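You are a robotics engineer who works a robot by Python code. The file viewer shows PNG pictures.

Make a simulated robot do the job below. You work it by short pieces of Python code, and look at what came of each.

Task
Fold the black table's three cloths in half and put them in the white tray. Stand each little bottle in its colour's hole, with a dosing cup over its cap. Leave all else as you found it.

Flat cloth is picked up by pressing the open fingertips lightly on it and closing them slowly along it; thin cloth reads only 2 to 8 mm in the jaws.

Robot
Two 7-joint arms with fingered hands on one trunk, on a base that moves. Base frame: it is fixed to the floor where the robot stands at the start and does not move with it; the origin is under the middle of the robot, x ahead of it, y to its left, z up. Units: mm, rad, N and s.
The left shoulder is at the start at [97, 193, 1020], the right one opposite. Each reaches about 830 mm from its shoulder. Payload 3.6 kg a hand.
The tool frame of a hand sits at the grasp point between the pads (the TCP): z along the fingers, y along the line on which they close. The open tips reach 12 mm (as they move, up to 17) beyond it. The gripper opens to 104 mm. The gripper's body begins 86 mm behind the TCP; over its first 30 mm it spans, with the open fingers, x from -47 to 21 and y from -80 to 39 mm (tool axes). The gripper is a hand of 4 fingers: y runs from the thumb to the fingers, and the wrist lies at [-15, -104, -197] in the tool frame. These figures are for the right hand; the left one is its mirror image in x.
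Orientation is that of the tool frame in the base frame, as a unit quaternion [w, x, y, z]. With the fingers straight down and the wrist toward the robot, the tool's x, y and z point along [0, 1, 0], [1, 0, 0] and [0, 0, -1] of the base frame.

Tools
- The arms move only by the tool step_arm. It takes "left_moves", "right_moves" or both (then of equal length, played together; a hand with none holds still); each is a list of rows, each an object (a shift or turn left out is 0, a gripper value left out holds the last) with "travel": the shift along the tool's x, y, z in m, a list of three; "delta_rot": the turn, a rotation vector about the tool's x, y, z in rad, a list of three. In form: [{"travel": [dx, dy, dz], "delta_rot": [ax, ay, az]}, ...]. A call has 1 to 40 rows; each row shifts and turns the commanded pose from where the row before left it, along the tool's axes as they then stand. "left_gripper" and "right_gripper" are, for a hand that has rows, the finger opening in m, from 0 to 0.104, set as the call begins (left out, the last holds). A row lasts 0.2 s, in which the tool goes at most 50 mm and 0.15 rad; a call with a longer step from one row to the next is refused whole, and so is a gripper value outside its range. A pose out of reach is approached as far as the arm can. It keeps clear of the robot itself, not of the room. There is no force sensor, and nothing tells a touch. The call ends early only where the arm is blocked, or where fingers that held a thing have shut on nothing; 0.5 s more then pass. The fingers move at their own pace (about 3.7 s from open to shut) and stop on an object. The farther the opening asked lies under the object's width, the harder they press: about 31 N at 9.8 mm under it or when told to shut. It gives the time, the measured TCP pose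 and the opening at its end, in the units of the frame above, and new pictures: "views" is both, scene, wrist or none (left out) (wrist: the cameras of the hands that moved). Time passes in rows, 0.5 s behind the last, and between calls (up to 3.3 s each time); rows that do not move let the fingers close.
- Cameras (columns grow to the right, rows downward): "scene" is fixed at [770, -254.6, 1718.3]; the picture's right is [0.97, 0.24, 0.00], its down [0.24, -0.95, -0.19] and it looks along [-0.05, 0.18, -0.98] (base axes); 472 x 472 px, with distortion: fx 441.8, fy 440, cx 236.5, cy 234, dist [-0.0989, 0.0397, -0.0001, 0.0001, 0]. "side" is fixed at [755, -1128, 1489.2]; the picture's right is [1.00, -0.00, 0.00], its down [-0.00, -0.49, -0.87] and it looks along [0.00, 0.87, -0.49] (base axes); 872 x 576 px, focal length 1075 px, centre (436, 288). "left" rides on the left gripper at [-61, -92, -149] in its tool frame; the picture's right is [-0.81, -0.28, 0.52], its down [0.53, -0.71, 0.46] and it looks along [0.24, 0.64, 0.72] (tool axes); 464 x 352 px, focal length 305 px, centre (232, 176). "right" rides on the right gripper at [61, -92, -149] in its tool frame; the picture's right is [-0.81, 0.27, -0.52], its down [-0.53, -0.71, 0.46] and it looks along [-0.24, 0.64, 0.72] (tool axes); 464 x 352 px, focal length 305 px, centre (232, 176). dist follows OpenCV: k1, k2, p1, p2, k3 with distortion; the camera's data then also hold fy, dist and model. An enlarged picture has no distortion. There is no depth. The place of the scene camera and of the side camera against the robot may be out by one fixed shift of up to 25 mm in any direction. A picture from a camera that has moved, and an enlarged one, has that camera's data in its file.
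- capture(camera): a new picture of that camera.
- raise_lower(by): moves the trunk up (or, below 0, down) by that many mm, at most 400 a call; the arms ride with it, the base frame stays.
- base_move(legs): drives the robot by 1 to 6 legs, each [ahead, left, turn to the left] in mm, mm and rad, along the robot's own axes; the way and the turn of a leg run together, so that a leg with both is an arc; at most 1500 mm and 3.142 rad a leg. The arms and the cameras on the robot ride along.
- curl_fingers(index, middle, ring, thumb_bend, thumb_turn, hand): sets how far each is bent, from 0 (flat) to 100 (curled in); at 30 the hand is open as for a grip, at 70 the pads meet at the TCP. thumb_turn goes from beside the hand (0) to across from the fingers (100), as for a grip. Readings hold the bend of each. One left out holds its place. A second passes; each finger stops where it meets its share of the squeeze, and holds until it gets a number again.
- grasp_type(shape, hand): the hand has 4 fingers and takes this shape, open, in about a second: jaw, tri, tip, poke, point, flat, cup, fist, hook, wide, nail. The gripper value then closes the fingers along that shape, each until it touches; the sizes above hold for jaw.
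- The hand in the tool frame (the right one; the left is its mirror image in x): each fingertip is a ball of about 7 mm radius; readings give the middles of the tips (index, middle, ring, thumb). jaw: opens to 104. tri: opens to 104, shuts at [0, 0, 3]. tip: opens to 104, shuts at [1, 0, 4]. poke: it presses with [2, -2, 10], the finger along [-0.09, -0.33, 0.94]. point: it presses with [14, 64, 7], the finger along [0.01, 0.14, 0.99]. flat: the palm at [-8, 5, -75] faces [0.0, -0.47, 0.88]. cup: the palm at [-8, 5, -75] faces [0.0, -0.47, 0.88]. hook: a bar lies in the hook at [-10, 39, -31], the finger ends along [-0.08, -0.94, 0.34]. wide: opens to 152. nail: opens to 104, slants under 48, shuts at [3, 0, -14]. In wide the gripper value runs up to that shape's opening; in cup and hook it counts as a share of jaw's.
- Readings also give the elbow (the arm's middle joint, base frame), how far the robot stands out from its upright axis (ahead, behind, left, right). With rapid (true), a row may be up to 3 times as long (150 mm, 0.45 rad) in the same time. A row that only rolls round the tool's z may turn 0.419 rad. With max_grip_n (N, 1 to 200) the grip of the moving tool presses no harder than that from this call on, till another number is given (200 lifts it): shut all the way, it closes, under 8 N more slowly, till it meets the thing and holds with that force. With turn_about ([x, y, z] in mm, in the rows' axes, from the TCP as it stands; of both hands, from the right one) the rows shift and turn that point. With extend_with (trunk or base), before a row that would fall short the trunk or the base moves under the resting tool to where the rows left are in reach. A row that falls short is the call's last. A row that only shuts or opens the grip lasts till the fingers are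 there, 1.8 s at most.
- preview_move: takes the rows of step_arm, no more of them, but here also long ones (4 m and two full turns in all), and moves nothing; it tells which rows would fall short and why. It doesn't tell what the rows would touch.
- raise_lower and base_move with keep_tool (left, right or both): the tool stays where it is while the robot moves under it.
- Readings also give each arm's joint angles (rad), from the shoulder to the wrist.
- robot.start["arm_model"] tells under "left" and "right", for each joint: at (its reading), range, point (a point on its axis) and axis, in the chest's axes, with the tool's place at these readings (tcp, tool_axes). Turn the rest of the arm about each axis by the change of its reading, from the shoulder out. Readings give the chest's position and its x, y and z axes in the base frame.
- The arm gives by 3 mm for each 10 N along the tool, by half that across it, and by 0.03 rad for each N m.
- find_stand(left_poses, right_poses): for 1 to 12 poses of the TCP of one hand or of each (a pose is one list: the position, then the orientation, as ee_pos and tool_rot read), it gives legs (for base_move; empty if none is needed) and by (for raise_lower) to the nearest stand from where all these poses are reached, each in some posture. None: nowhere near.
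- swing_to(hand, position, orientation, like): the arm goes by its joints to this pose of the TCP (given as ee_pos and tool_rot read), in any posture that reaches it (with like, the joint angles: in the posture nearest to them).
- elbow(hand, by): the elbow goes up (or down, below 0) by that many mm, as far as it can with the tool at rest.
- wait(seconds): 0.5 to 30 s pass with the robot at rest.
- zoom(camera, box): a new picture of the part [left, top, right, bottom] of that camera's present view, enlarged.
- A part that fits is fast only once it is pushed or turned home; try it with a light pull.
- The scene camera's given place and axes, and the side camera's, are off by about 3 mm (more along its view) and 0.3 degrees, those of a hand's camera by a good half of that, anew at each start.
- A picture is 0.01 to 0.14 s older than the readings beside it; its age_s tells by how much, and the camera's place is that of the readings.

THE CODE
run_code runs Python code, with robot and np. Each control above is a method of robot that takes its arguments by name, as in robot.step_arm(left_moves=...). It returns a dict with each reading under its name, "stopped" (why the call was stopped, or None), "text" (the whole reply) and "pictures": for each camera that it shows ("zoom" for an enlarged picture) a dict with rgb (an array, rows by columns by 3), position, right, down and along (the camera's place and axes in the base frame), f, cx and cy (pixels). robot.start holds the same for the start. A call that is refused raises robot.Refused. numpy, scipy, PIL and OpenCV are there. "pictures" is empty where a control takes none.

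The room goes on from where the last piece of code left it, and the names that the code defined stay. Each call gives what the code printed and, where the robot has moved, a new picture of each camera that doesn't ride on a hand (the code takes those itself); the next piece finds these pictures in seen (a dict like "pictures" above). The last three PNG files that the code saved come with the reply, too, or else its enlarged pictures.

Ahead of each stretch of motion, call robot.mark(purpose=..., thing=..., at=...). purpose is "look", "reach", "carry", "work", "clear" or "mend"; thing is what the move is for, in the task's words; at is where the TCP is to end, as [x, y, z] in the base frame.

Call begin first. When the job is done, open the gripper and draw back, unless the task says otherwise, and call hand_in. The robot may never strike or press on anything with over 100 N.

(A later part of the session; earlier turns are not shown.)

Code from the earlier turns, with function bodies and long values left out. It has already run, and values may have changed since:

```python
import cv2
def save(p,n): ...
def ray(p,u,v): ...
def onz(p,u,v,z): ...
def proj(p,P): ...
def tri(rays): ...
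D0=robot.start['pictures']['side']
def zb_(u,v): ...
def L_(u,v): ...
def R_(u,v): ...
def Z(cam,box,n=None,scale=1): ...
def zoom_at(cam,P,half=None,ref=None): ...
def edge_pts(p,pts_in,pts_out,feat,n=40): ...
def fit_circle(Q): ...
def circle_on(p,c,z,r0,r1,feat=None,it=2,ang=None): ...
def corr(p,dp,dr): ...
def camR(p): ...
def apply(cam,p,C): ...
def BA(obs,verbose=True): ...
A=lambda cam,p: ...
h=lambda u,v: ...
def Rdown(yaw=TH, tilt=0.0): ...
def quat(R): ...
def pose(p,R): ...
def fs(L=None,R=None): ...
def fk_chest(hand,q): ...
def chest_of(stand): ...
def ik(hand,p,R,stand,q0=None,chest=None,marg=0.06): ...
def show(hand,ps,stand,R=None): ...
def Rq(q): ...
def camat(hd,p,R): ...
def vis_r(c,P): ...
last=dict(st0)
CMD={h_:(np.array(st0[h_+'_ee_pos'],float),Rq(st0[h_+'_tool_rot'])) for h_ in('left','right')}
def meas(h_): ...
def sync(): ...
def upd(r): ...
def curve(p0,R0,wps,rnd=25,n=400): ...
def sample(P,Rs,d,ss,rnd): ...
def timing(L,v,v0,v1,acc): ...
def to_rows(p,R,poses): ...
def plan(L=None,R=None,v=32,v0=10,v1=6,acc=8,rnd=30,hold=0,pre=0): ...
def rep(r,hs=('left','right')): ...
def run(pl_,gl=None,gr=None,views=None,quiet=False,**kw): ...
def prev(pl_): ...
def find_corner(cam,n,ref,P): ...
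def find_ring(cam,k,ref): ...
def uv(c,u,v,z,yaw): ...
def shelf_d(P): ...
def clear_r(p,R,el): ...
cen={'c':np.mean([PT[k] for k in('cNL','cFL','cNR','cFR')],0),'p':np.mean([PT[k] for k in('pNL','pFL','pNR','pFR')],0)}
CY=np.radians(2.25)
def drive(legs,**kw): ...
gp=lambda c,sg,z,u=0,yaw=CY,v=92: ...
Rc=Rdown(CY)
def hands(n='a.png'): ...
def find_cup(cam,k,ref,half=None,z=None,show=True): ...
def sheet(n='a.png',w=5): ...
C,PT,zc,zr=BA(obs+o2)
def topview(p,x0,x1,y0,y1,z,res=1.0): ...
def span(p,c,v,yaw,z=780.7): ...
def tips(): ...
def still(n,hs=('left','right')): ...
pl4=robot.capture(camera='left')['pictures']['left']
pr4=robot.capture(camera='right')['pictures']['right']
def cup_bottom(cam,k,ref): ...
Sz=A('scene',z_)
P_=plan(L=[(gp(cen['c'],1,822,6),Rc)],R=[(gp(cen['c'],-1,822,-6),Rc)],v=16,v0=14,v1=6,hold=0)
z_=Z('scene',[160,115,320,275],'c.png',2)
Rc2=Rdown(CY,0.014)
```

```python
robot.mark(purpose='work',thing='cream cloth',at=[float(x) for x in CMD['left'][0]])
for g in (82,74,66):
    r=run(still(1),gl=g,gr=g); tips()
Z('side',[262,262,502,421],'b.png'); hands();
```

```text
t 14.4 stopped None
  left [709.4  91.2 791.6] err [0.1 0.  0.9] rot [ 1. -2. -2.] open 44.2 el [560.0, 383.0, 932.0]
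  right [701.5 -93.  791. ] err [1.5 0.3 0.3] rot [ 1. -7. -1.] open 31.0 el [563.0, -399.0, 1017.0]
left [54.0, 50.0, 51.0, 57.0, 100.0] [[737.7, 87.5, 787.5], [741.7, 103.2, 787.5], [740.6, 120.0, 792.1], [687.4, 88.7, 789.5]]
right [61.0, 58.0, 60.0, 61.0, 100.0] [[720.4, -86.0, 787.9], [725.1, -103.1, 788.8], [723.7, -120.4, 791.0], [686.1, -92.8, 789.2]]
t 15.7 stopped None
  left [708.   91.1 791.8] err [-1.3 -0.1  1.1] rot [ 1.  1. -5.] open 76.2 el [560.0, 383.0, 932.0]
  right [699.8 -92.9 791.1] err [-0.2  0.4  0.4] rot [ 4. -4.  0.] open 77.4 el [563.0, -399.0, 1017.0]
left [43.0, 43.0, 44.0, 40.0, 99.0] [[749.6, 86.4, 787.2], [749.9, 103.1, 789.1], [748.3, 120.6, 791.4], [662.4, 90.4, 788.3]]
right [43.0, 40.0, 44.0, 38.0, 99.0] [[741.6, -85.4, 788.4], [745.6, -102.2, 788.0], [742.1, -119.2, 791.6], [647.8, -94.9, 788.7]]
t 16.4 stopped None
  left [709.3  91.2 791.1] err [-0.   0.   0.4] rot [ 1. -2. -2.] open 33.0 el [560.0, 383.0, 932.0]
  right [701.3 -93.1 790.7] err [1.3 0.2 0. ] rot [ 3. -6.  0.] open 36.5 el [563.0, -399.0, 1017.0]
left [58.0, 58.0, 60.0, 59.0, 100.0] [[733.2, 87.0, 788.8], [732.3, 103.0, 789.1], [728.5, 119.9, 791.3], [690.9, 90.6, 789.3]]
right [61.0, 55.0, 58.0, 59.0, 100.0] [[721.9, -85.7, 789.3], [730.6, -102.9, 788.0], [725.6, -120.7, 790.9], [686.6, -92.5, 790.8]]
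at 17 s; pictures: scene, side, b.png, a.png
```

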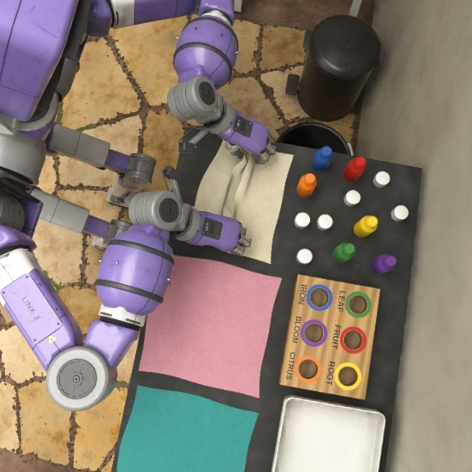

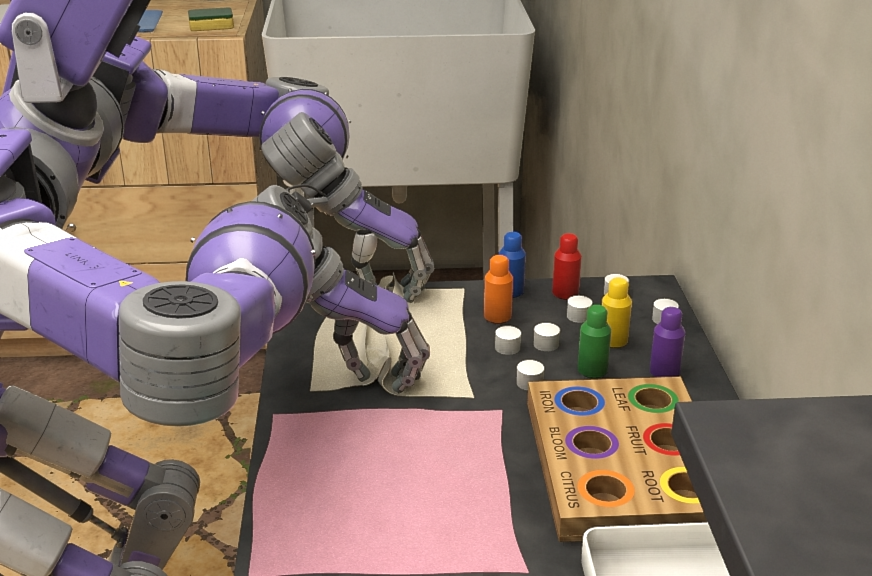

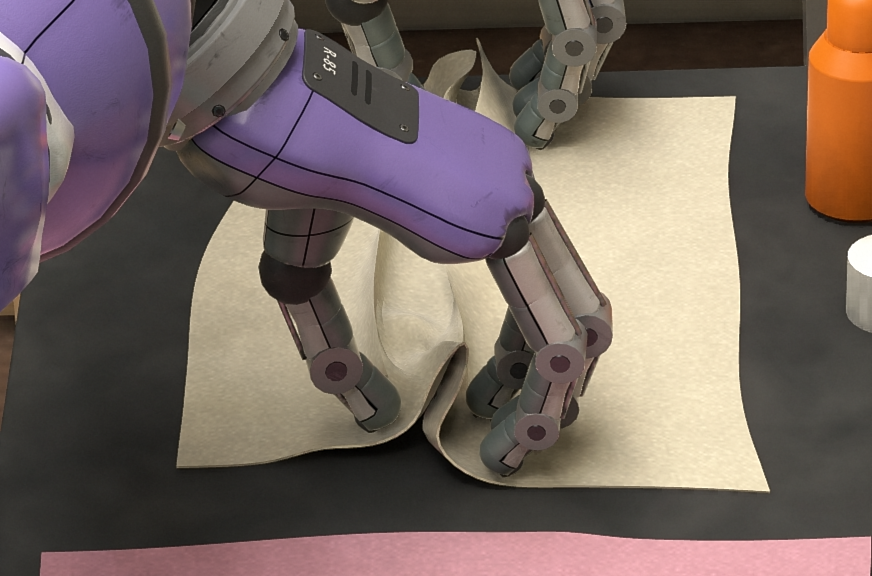

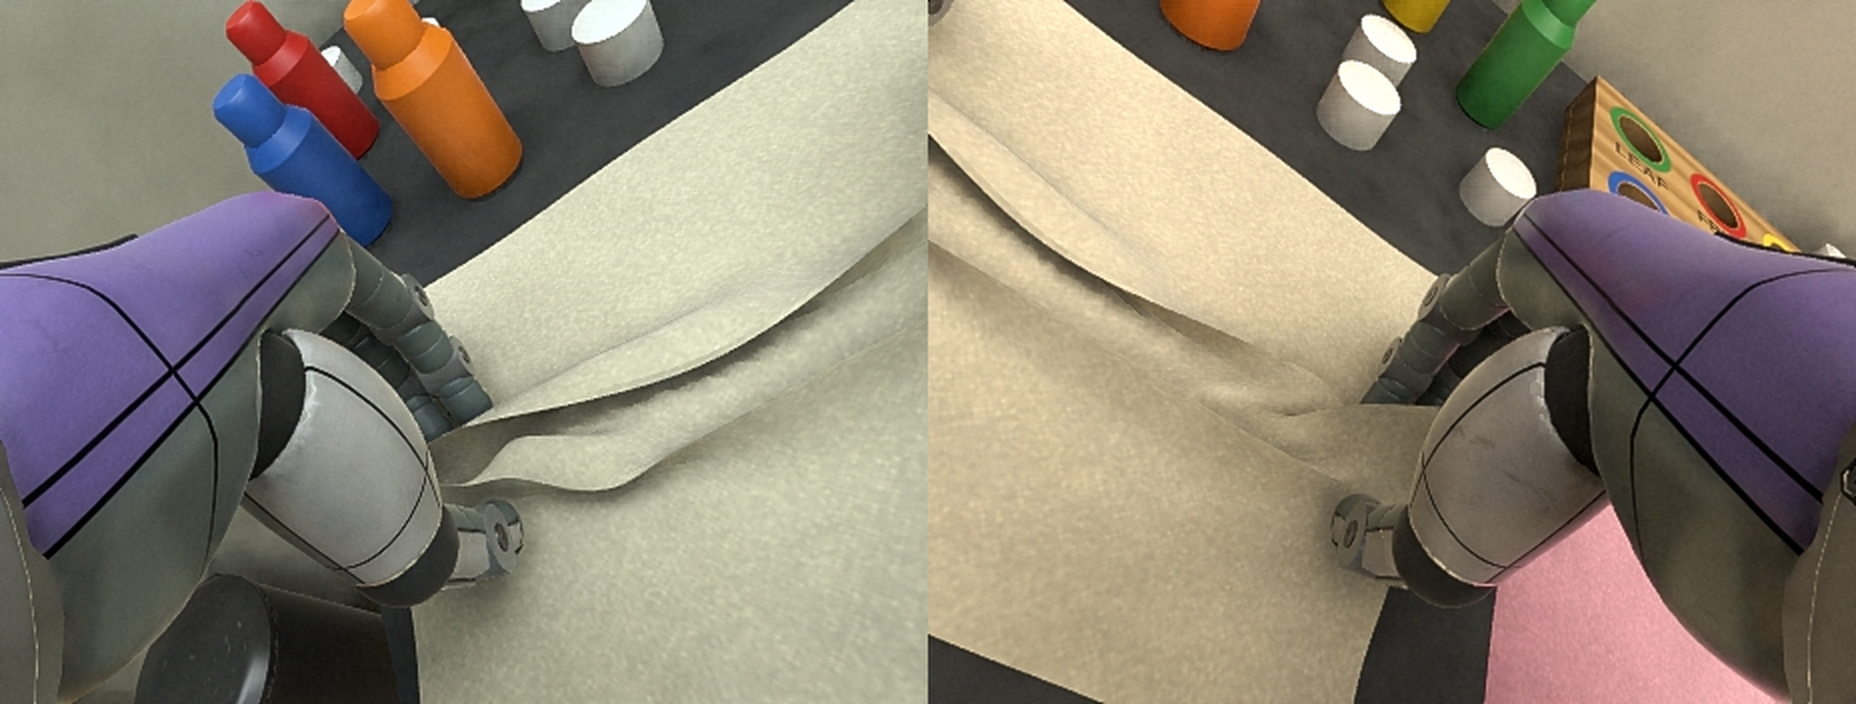

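```python
robot.mark(purpose='mend',thing='cream cloth',at=[690,91,790])
pL=CMD['left'][0]+[-19,0,-0.9]; pR=CMD['right'][0]+[-10,0,-0.9]
r=run(plan(L=[(pL,Rc2)],R=[(pR,Rc2)],v=10,v0=10,v1=6,hold=4),gl=104,gr=104); tips()
Z('side',[262,262,502,421],'b.png'); hands(); z_=Z('scene',[160,115,320,275],'c.png',2)
```

```text
t 18.3 stopped None
  left [690.4  91.3 790.5] err [0.1 0.1 0.7] rot [ 1. -2. -2.] open 99.5 el [559.0, 386.0, 933.0]
  right [689.1 -93.1 790.6] err [-0.9  0.2  0.8] rot [ 1. -7.  0.] open 101.8 el [562.0, -400.0, 1015.0]
left [31.0, 29.0, 30.0, 22.0, 97.0] [[748.5, 87.4, 787.7], [750.3, 105.1, 787.4], [748.1, 122.4, 792.2], [630.4, 89.4, 787.8]]
right [31.0, 30.0, 30.0, 30.0, 97.0] [[746.7, -84.6, 788.2], [749.0, -101.8, 788.3], [749.4, -118.7, 790.5], [627.5, -95.7, 787.7]]
at 18 s; pictures: scene, side, b.png, a.png, c.png
```

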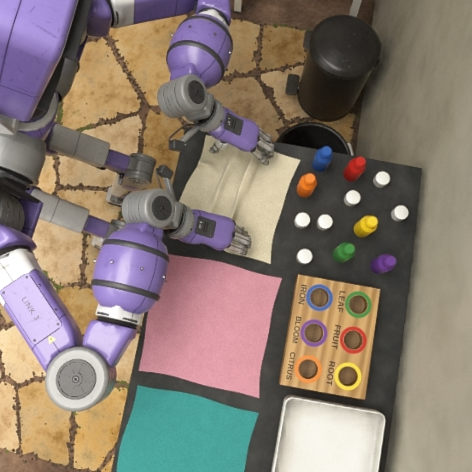

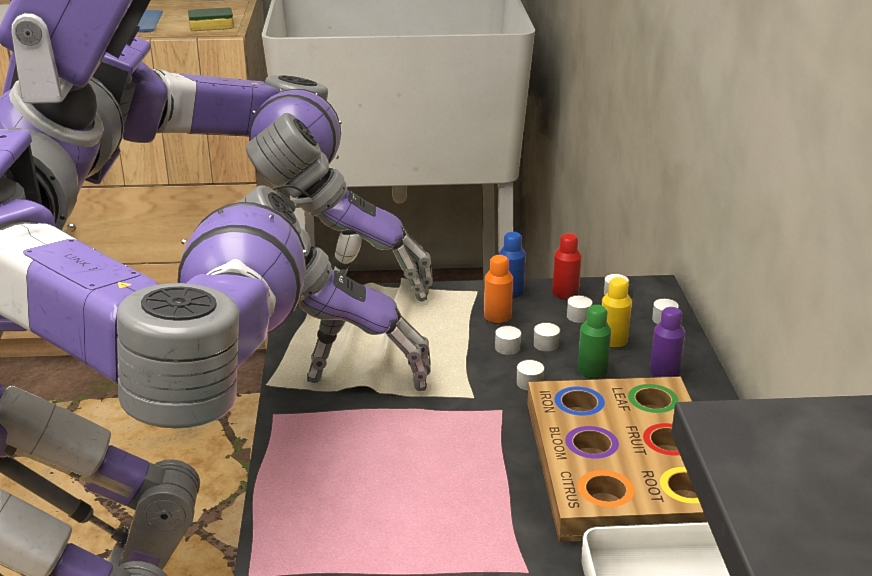

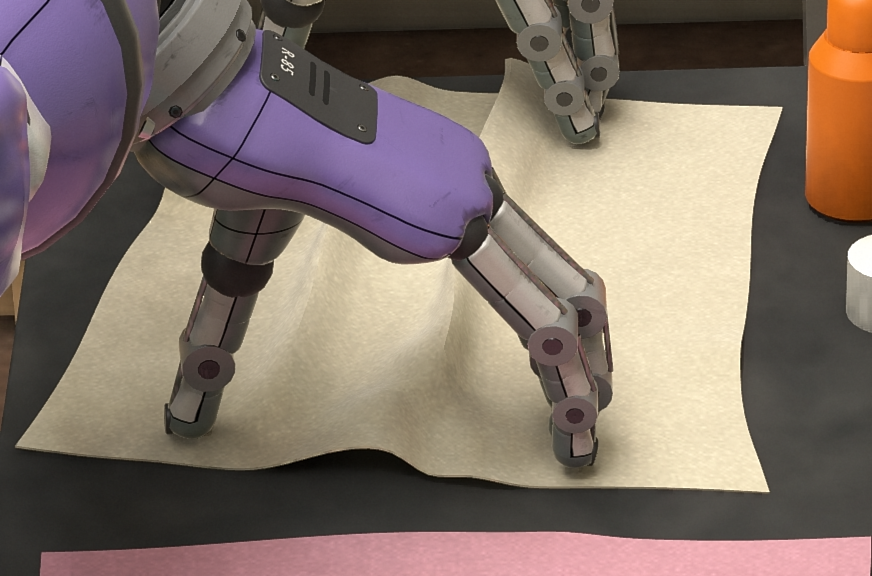

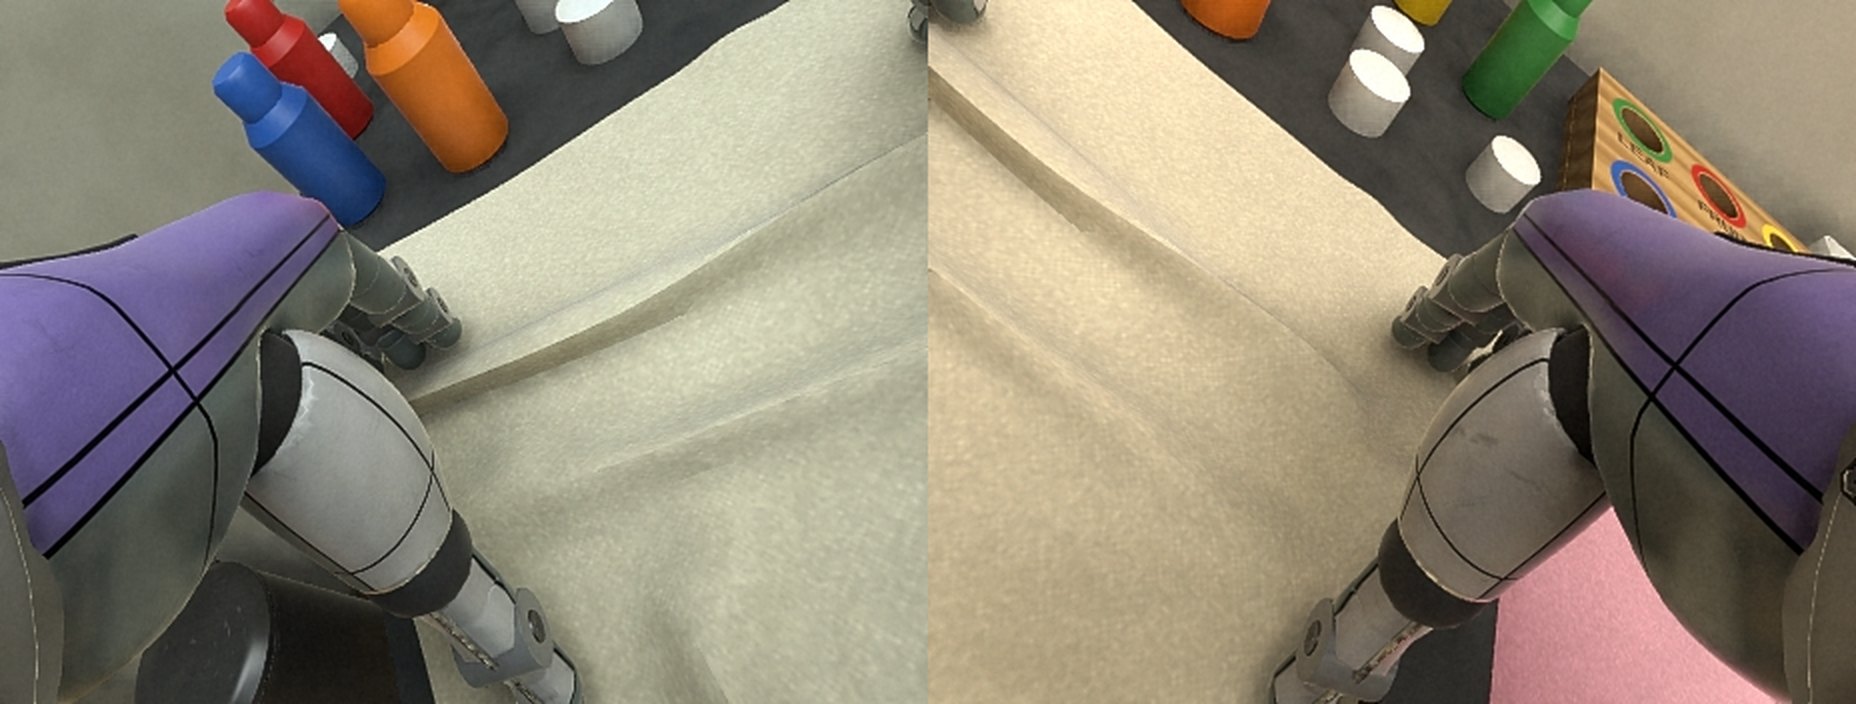

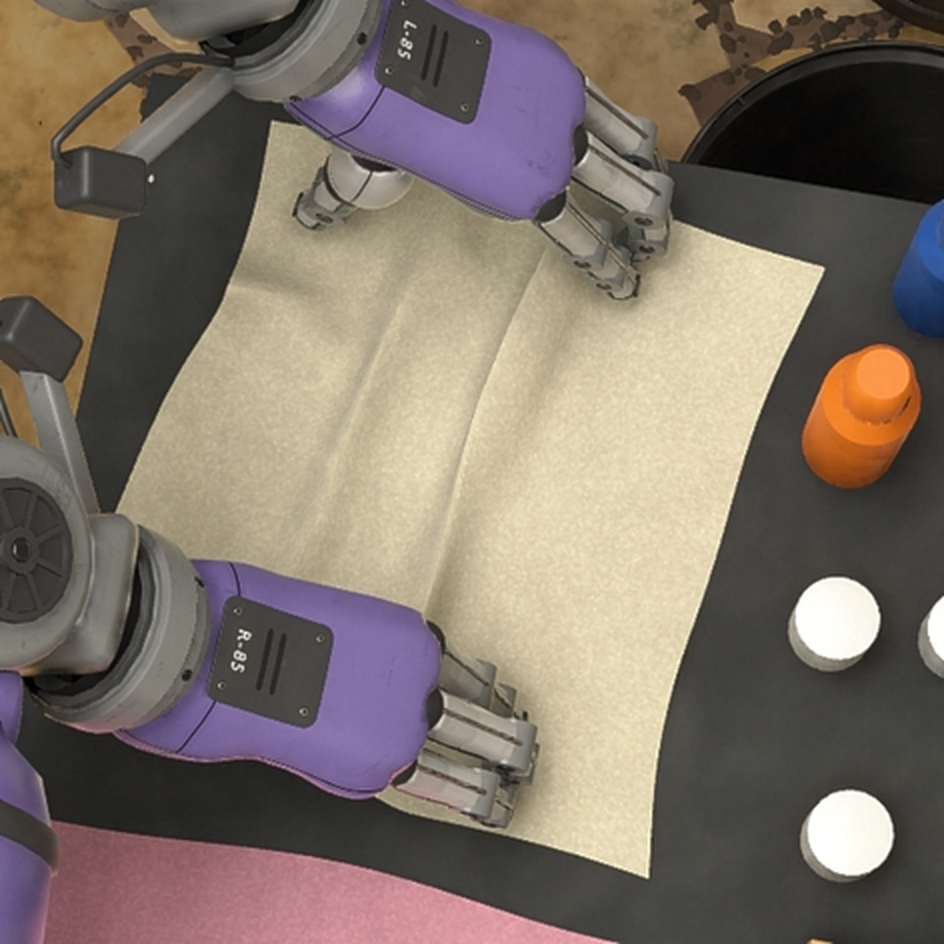

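```python
robot.mark(purpose='mend',thing='cream cloth',at=[655,91,799])
W={}
for k,dx in(('left',-40),('right',-26)):
    p,R=CMD[k]; t=np.array(last[k+'_fingertips'][3]); T=p+R@t
    R1=Rdown(CY,0.16); W[k]=[(T+[-2,0,0]-R1@t,R1),(T+[dx,0,0]-R1@t,R1)]
r=run(plan(L=W['left'],R=W['right'],v=12,v0=10,v1=5,rnd=8)); tips()
Z('side',[242,262,502,434],'b.png'); hands(); z_=Z('scene',[150,115,310,275],'c.png',2)
```

```text
t 19.6 stopped None
  left [682.2  90.7 798.6] err [32.9 -0.4  0.1] rot [-0. 10. -5.] open 101.8 el [556.0, 386.0, 927.0]
  right [683.9 -92.9 797.9] err [20.9  0.5 -0.8] rot [-1. 13.  0.] open 95.0 el [562.0, -400.0, 1010.0]
left [31.0, 30.0, 30.0, 30.0, 97.0] [[740.2, 86.7, 803.6], [740.3, 103.8, 803.6], [739.2, 121.7, 808.2], [624.6, 89.2, 788.0]]
right [31.0, 30.0, 30.0, 35.0, 97.0] [[741.3, -84.4, 802.8], [743.6, -101.6, 803.1], [743.7, -118.5, 805.3], [627.0, -95.3, 787.8]]
at 21 s; pictures: scene, side, b.png, a.png, c.png
```

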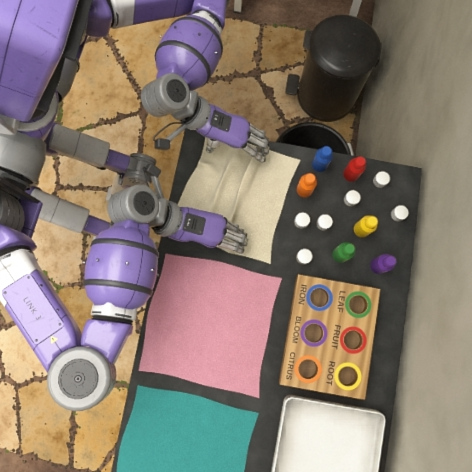

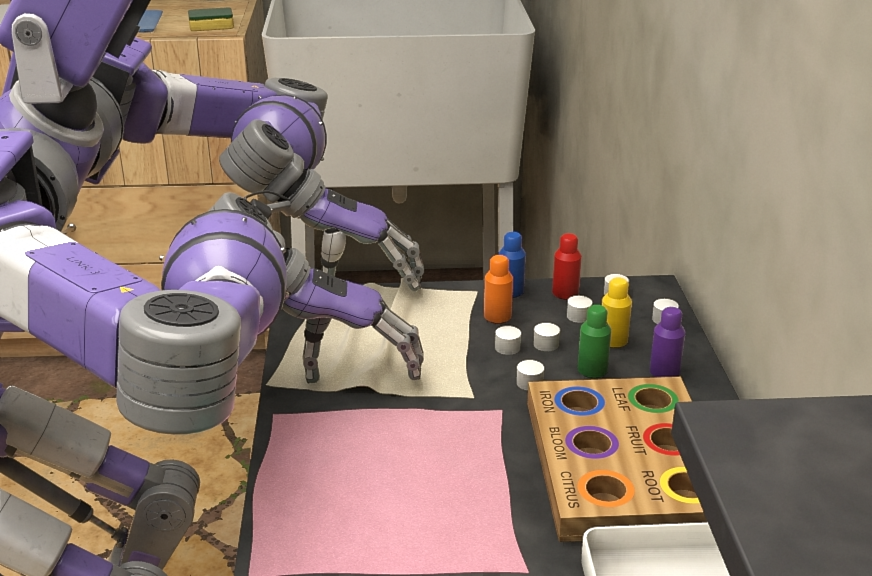

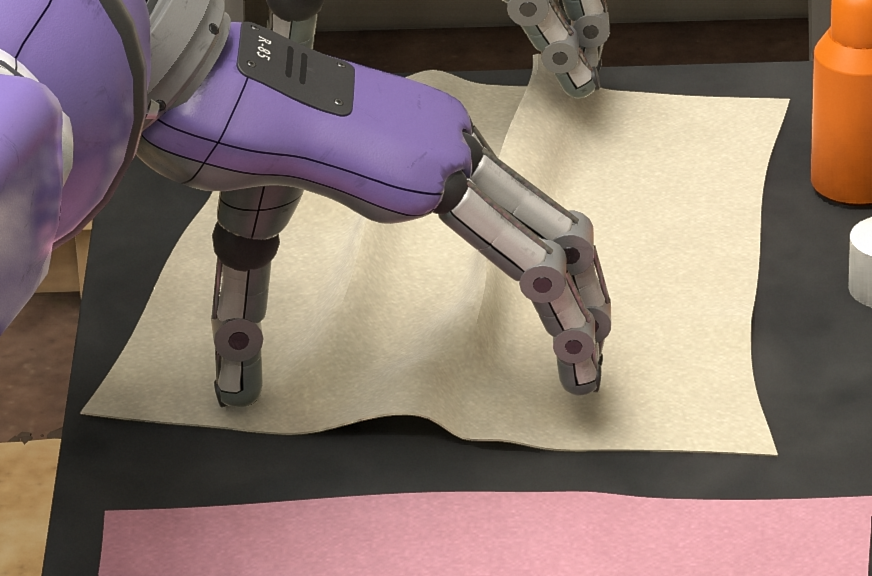

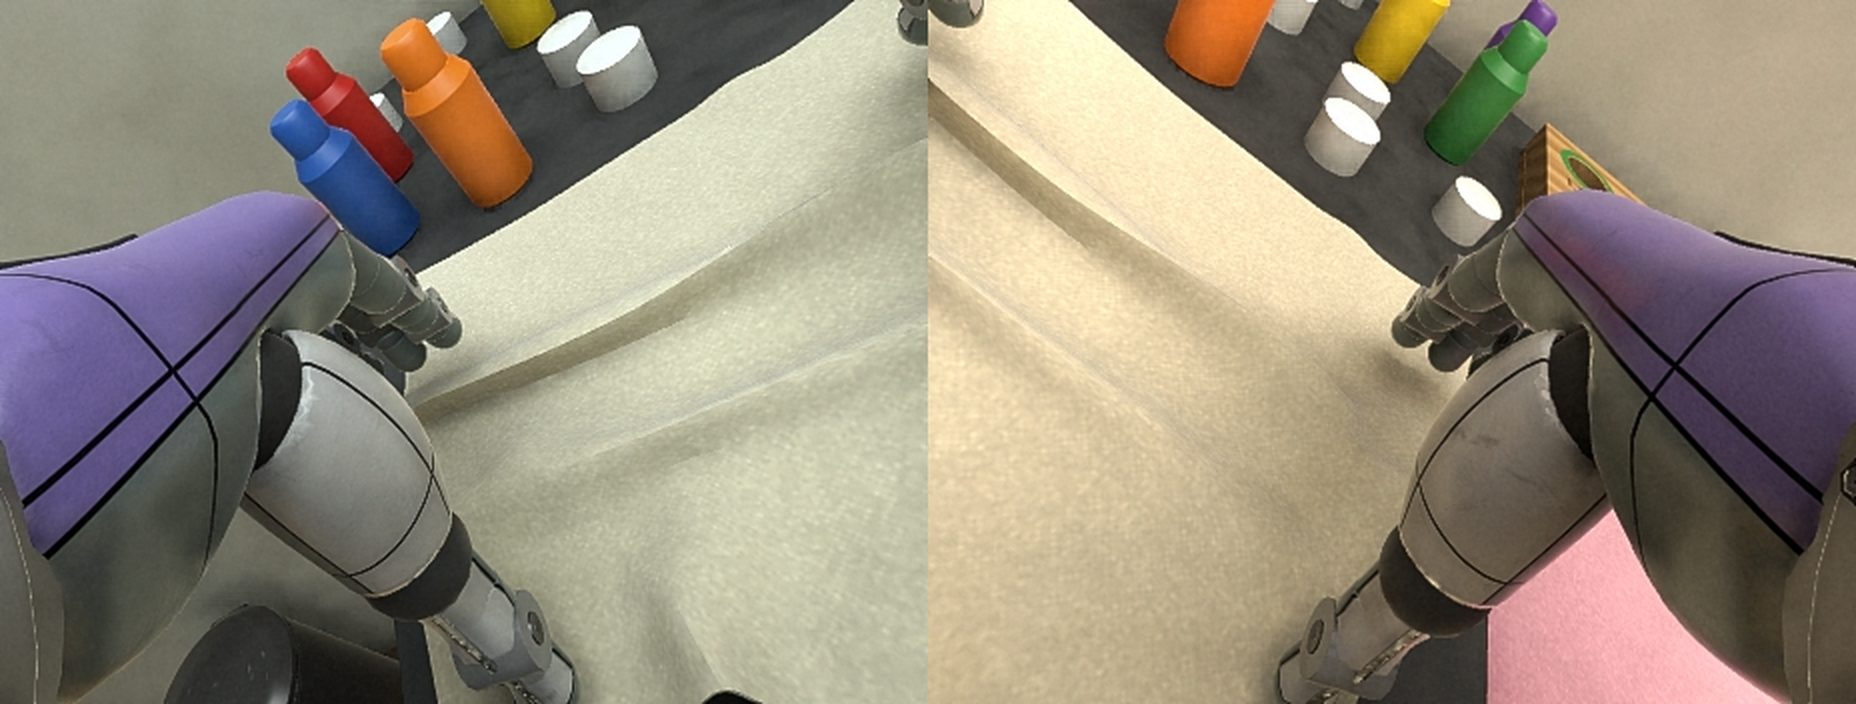

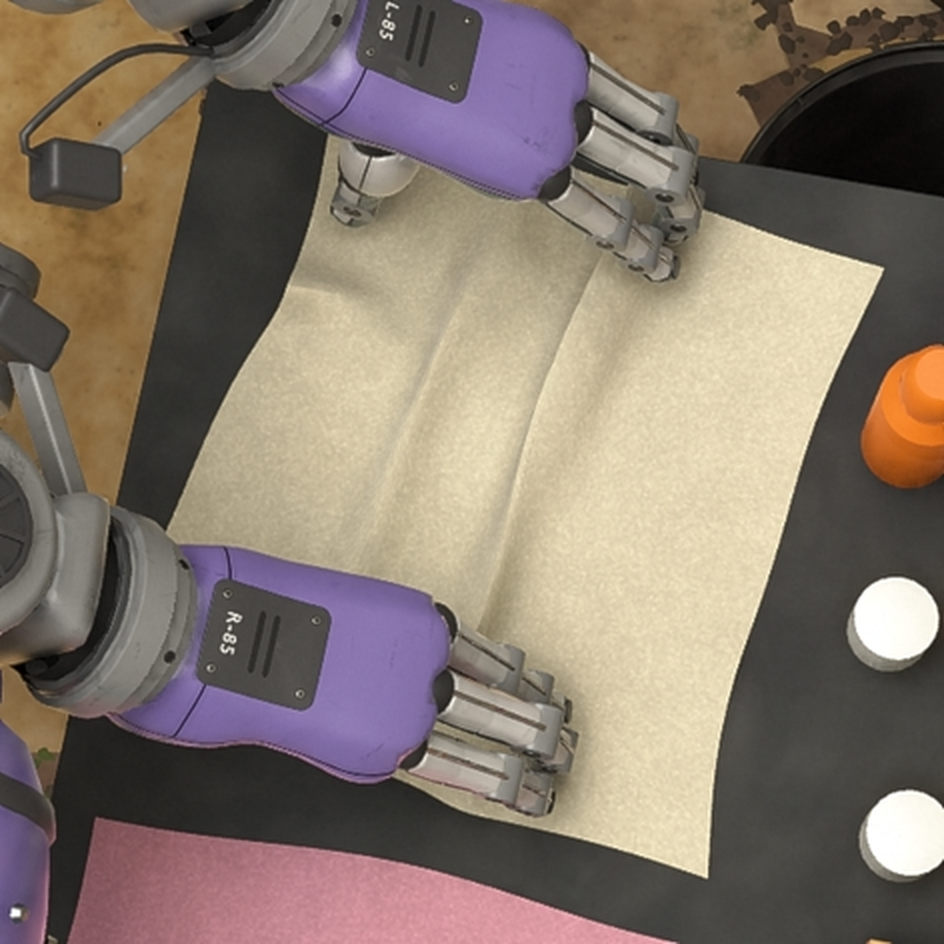

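```python
sync()
_run=run
def run(pl_,gl=None,gr=None,check=True,**kw):
    if check:
        t=robot.preview_move(**{k+'_moves':to_rows(*CMD[k],ps) for k,ps in pl_.items()})['text']
        if not t.startswith('every row is in reach'): raise RuntimeError(t)
    r=_run(pl_,gl,gr,**kw)
    for k in pl_:
        if r['stopped'] or np.linalg.norm(meas(k)[0]-CMD[k][0])>6: print('resync',k); CMD[k]=meas(k)
    return r
robot.mark(purpose='mend',thing='cream cloth',at=[716,91,791])
W={}; R1=Rdown(CY,-0.02)
for k,dx in(('left',26),('right',20)):
    p,R=CMD[k]; t=np.array(last[k+'_fingertips'])[:2].mean(0); T=p+R@t; T=np.array([750,T[1],786.9])
    W[k]=[(T-R1@t,R1),(T+[dx,0,0]-R1@t,R1)]; print(W[k][0][0])
r=run(plan(L=W['left'],R=W['right'],v=12,v0=10,v1=5,rnd=2)); tips()
Z('side',[242,262,502,434],'b.png'); hands(); z_=Z('scene',[150,115,310,275],'c.png',2)
```

```text
[692.   90.4 791.8]
[691.4 -92.9 791.7]
t 22.6 stopped None
  left [717.7  90.2 792.9] err [-0.3 -0.2  1.1] rot [ 1. -6.  3.] open 95.0 el [563.0, 379.0, 934.0]
  right [712.3 -93.3 792.4] err [ 0.9 -0.4  0.7] rot [ -1. -19.  -2.] open 101.8 el [566.0, -396.0, 1021.0]
left [31.0, 31.0, 30.0, 35.0, 97.0] [[775.7, 86.7, 788.4], [774.9, 103.4, 787.6], [775.2, 121.7, 792.9], [659.4, 87.8, 792.3]]
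right [31.0, 31.0, 30.0, 30.0, 97.0] [[769.8, -85.0, 788.7], [770.8, -101.9, 787.8], [772.5, -119.1, 791.1], [653.3, -96.1, 789.8]]
at 24 s; pictures: scene, side, b.png, a.png, c.png
```

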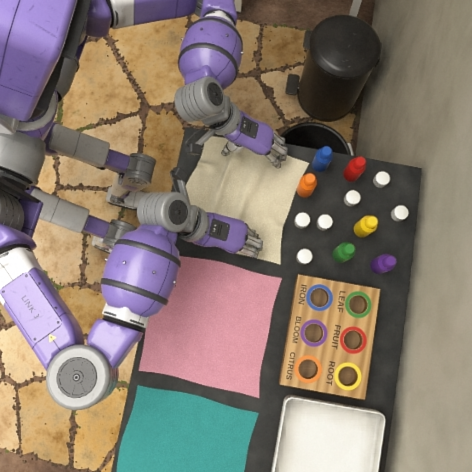

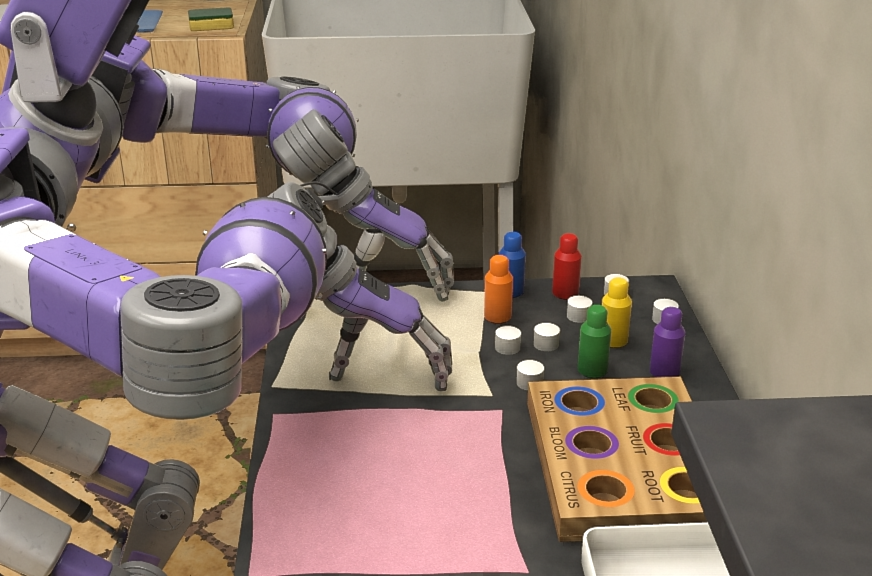

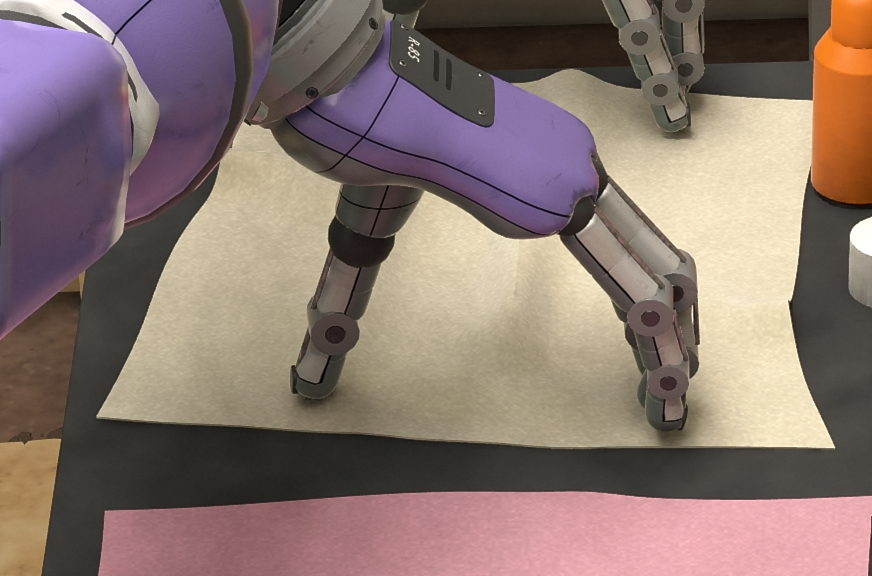

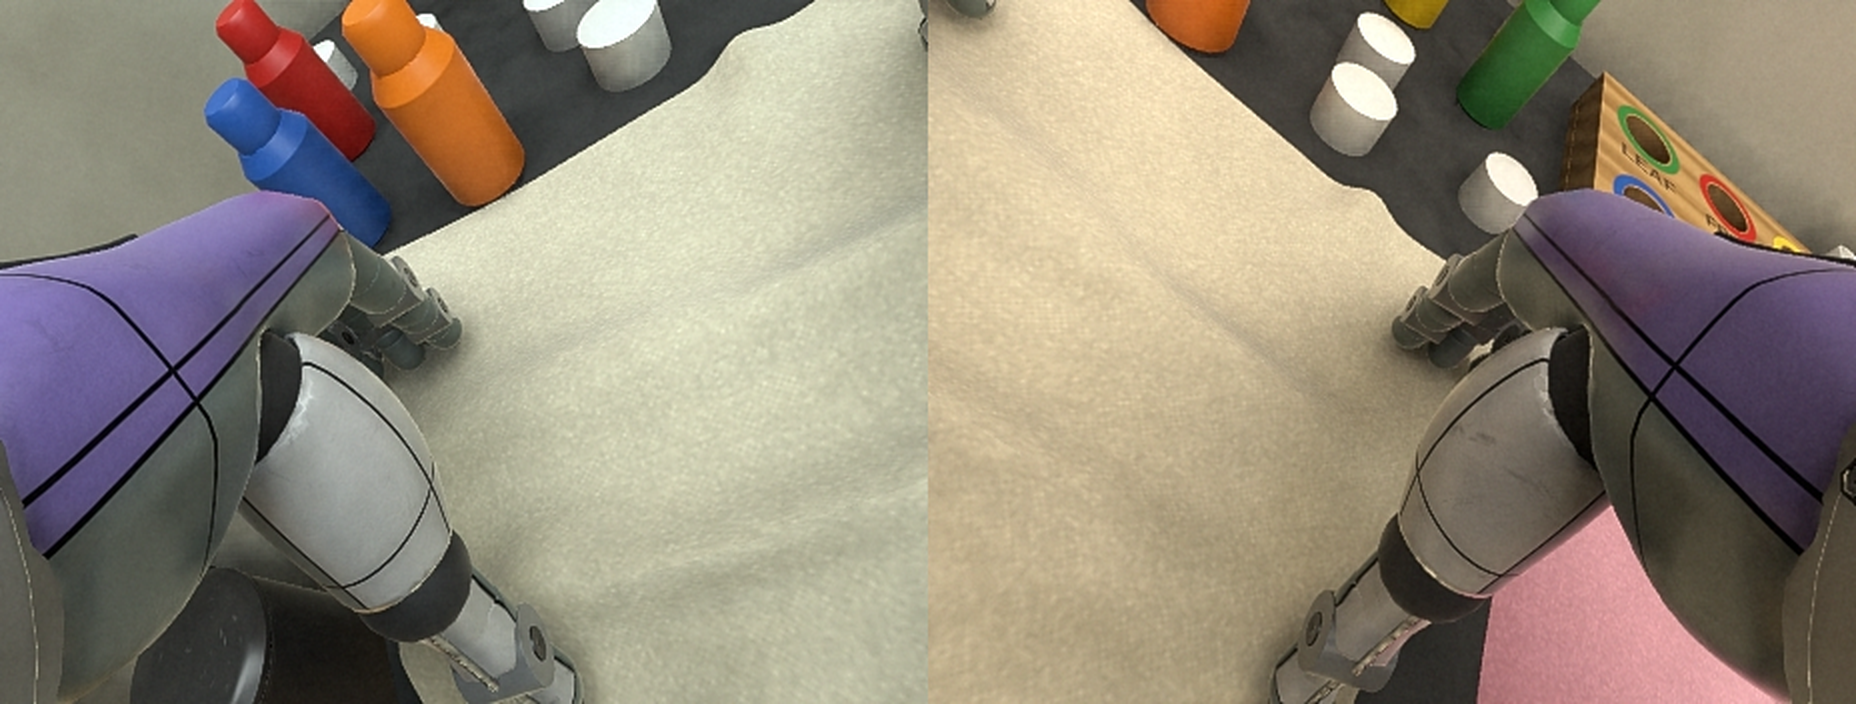

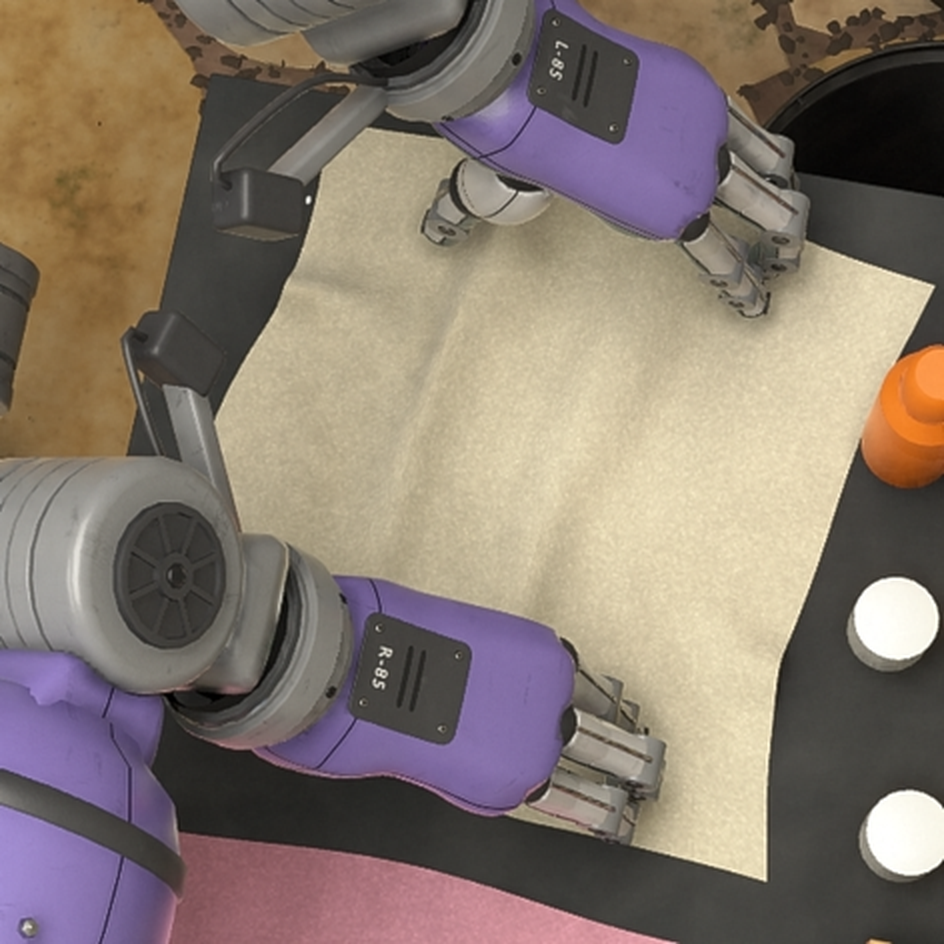

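```python
Sz=A('scene',z_)
for v in (95,80,60,0,-60,-92,-110): print(v,span(Sz,[712,0],v,0.0))
Dz=A('side',robot.zoom(camera='side',box=[242,262,502,434])['pictures']['zoom'])
print('NR',onz(Dz,96,417,780.5),'FR',onz(Dz,835,448,780.5),'edge',onz(Dz,128,350,780.5),'NL',onz(Sz,*h(326,160),780.7),onz(Sz,*h(310,228),780.7),'FL',onz(Sz,*h(935,286),780.7),'left edge',onz(Sz,*h(400,131),780.7),onz(Sz,*h(830,250),780.7))
```

```text
95 (np.float64(-36.5), np.float64(48.75), np.float64(6.125))
80 (np.float64(-104.0), np.float64(142.75), np.float64(19.375))
60 (np.float64(-106.0), np.float64(144.75), np.float64(19.375))
0 (np.float64(-119.25), np.float64(113.0), np.float64(-3.125))
-60 (np.float64(-32.0), np.float64(31.75), np.float64(-0.125))
-92 (np.float64(-2.5), np.float64(35.0), np.float64(16.25))
-110 (np.float64(-42.5), np.float64(30.5), np.float64(-6.0))
NR [ 579.3 -104.3  780.5] FR [ 830.5 -123.2  780.5] edge [585.1 -63.  780.5] NL [607.6 107.9 780.7] [608.5  79.9 780.7] FL [844.5 112.9 780.7] left edge [632.2 126.  780.7] [802.8 117.6 780.7]
at 26 s; pictures: 161_zoom.png
```

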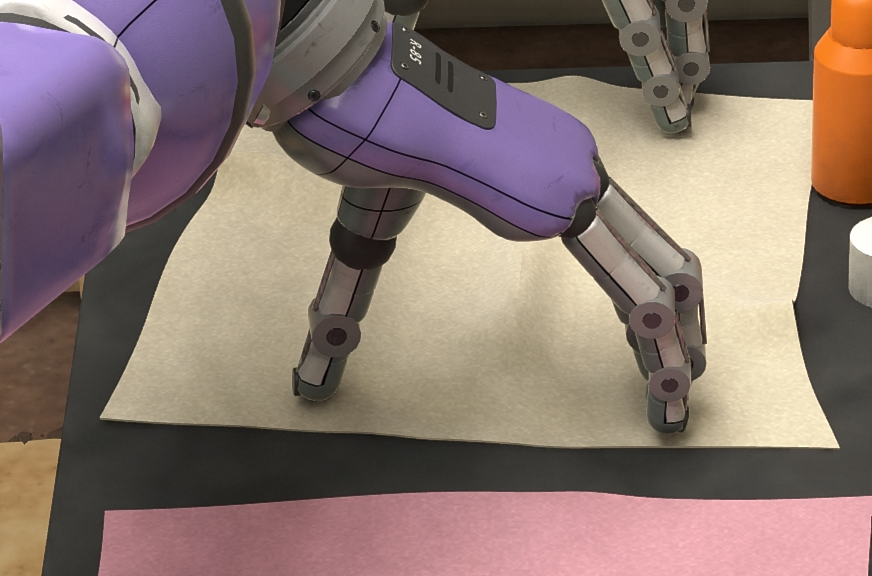

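```python
robot.mark(purpose='reach',thing='cream cloth',at=[723,92,790.5])
Rg=Rdown(-0.07,0.01)
r=run(plan(L=[([719,91,803],Rdown(0,0))],R=[([709,-91,803],Rdown(0,0))],v=12,v0=12,v1=6),quiet=True)
P_=plan(L=[([723,92,803],Rg),([723,92,790.6],Rg)],R=[([703.5,-88,803],Rg),([703.5,-88,790.6],Rg)],v=4.5,v0=4,v1=1.5,acc=2,rnd=3)
print(len(P_['left']))
r=run(P_,gl=54,gr=54); tips()
```

```text
8
t 28.8 stopped None
  left [723.   92.2 792. ] err [0.  0.2 1.4] rot [ 0. -1.  5.] open 53.1 el [555.0, 392.0, 938.0]
  right [704.6 -87.8 792.3] err [1.1 0.2 1.7] rot [ 6. -4. -3.] open 54.1 el [576.0, -383.0, 1017.0]
left [49.0, 49.0, 49.0, 50.0, 100.0] [[756.3, 84.4, 788.3], [756.9, 100.8, 788.2], [759.0, 118.9, 792.8], [688.9, 94.9, 788.4]]
right [49.0, 49.0, 49.0, 49.0, 100.0] [[739.5, -84.1, 788.6], [738.1, -100.9, 788.9], [738.3, -118.8, 791.3], [670.6, -85.3, 788.4]]
at 29 s; pictures: scene, side
```

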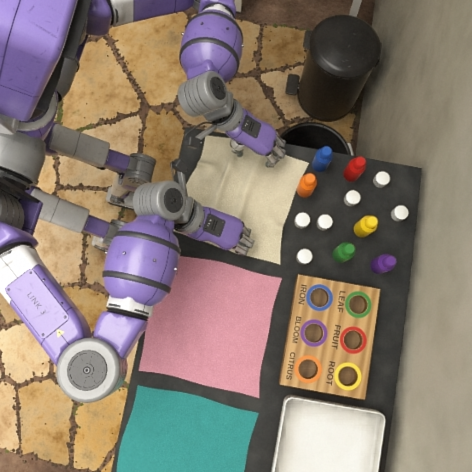

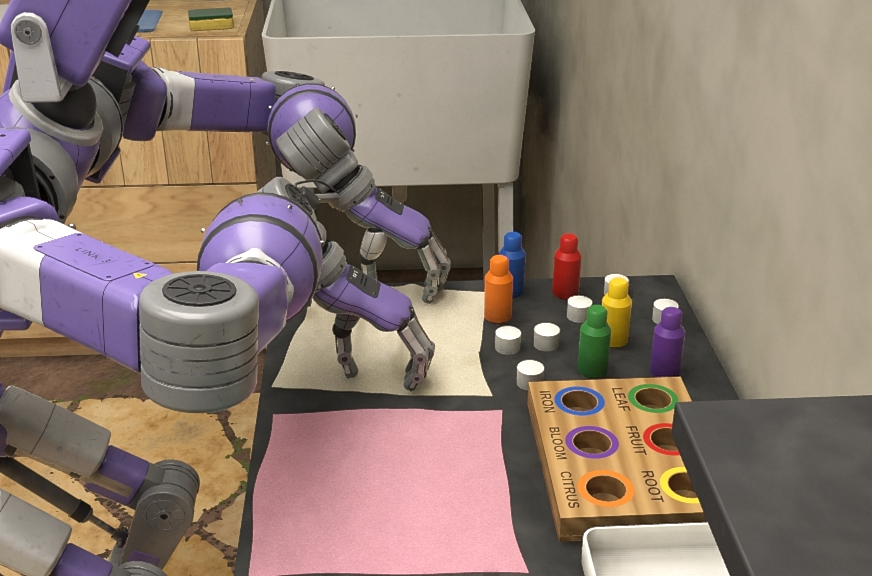

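```python
robot.mark(purpose='work',thing='cream cloth',at=[723,92,791.3])
P_={'left':[(CMD['left'][0]+[0,0,0.6],Rg)]*12,'right':[(CMD['right'][0]+[0,0,0.8],Rg)]*12}
r=run(P_,gl=0,gr=0,max_grip_n=7); tips()
Z('side',[282,262,502,407],'b.png'); hands(); z_=Z('scene',[150,115,310,275],'c.png',2)
```

```text
t 33.8 stopped None
  left [723.3  91.2 793.3] err [ 0.3 -0.8  2.1] rot [-1. -6.  5.] open 0.0 el [555.0, 392.0, 938.0]
  right [703.7 -88.4 791. ] err [ 0.2 -0.4 -0.4] rot [ 3. -7. -3.] open 2.9 el [576.0, -383.0, 1017.0]
left [71.0, 71.0, 72.0, 70.0, 100.0] [[723.3, 85.1, 790.1], [724.0, 102.0, 790.1], [725.4, 119.7, 793.7], [709.2, 90.9, 789.3]]
right [73.0, 73.0, 72.0, 62.0, 100.0] [[701.3, -83.2, 789.6], [700.2, -98.7, 788.9], [701.2, -116.1, 790.2], [689.0, -87.0, 789.6]]
at 34 s; pictures: scene, side, b.png, a.png, c.png
```

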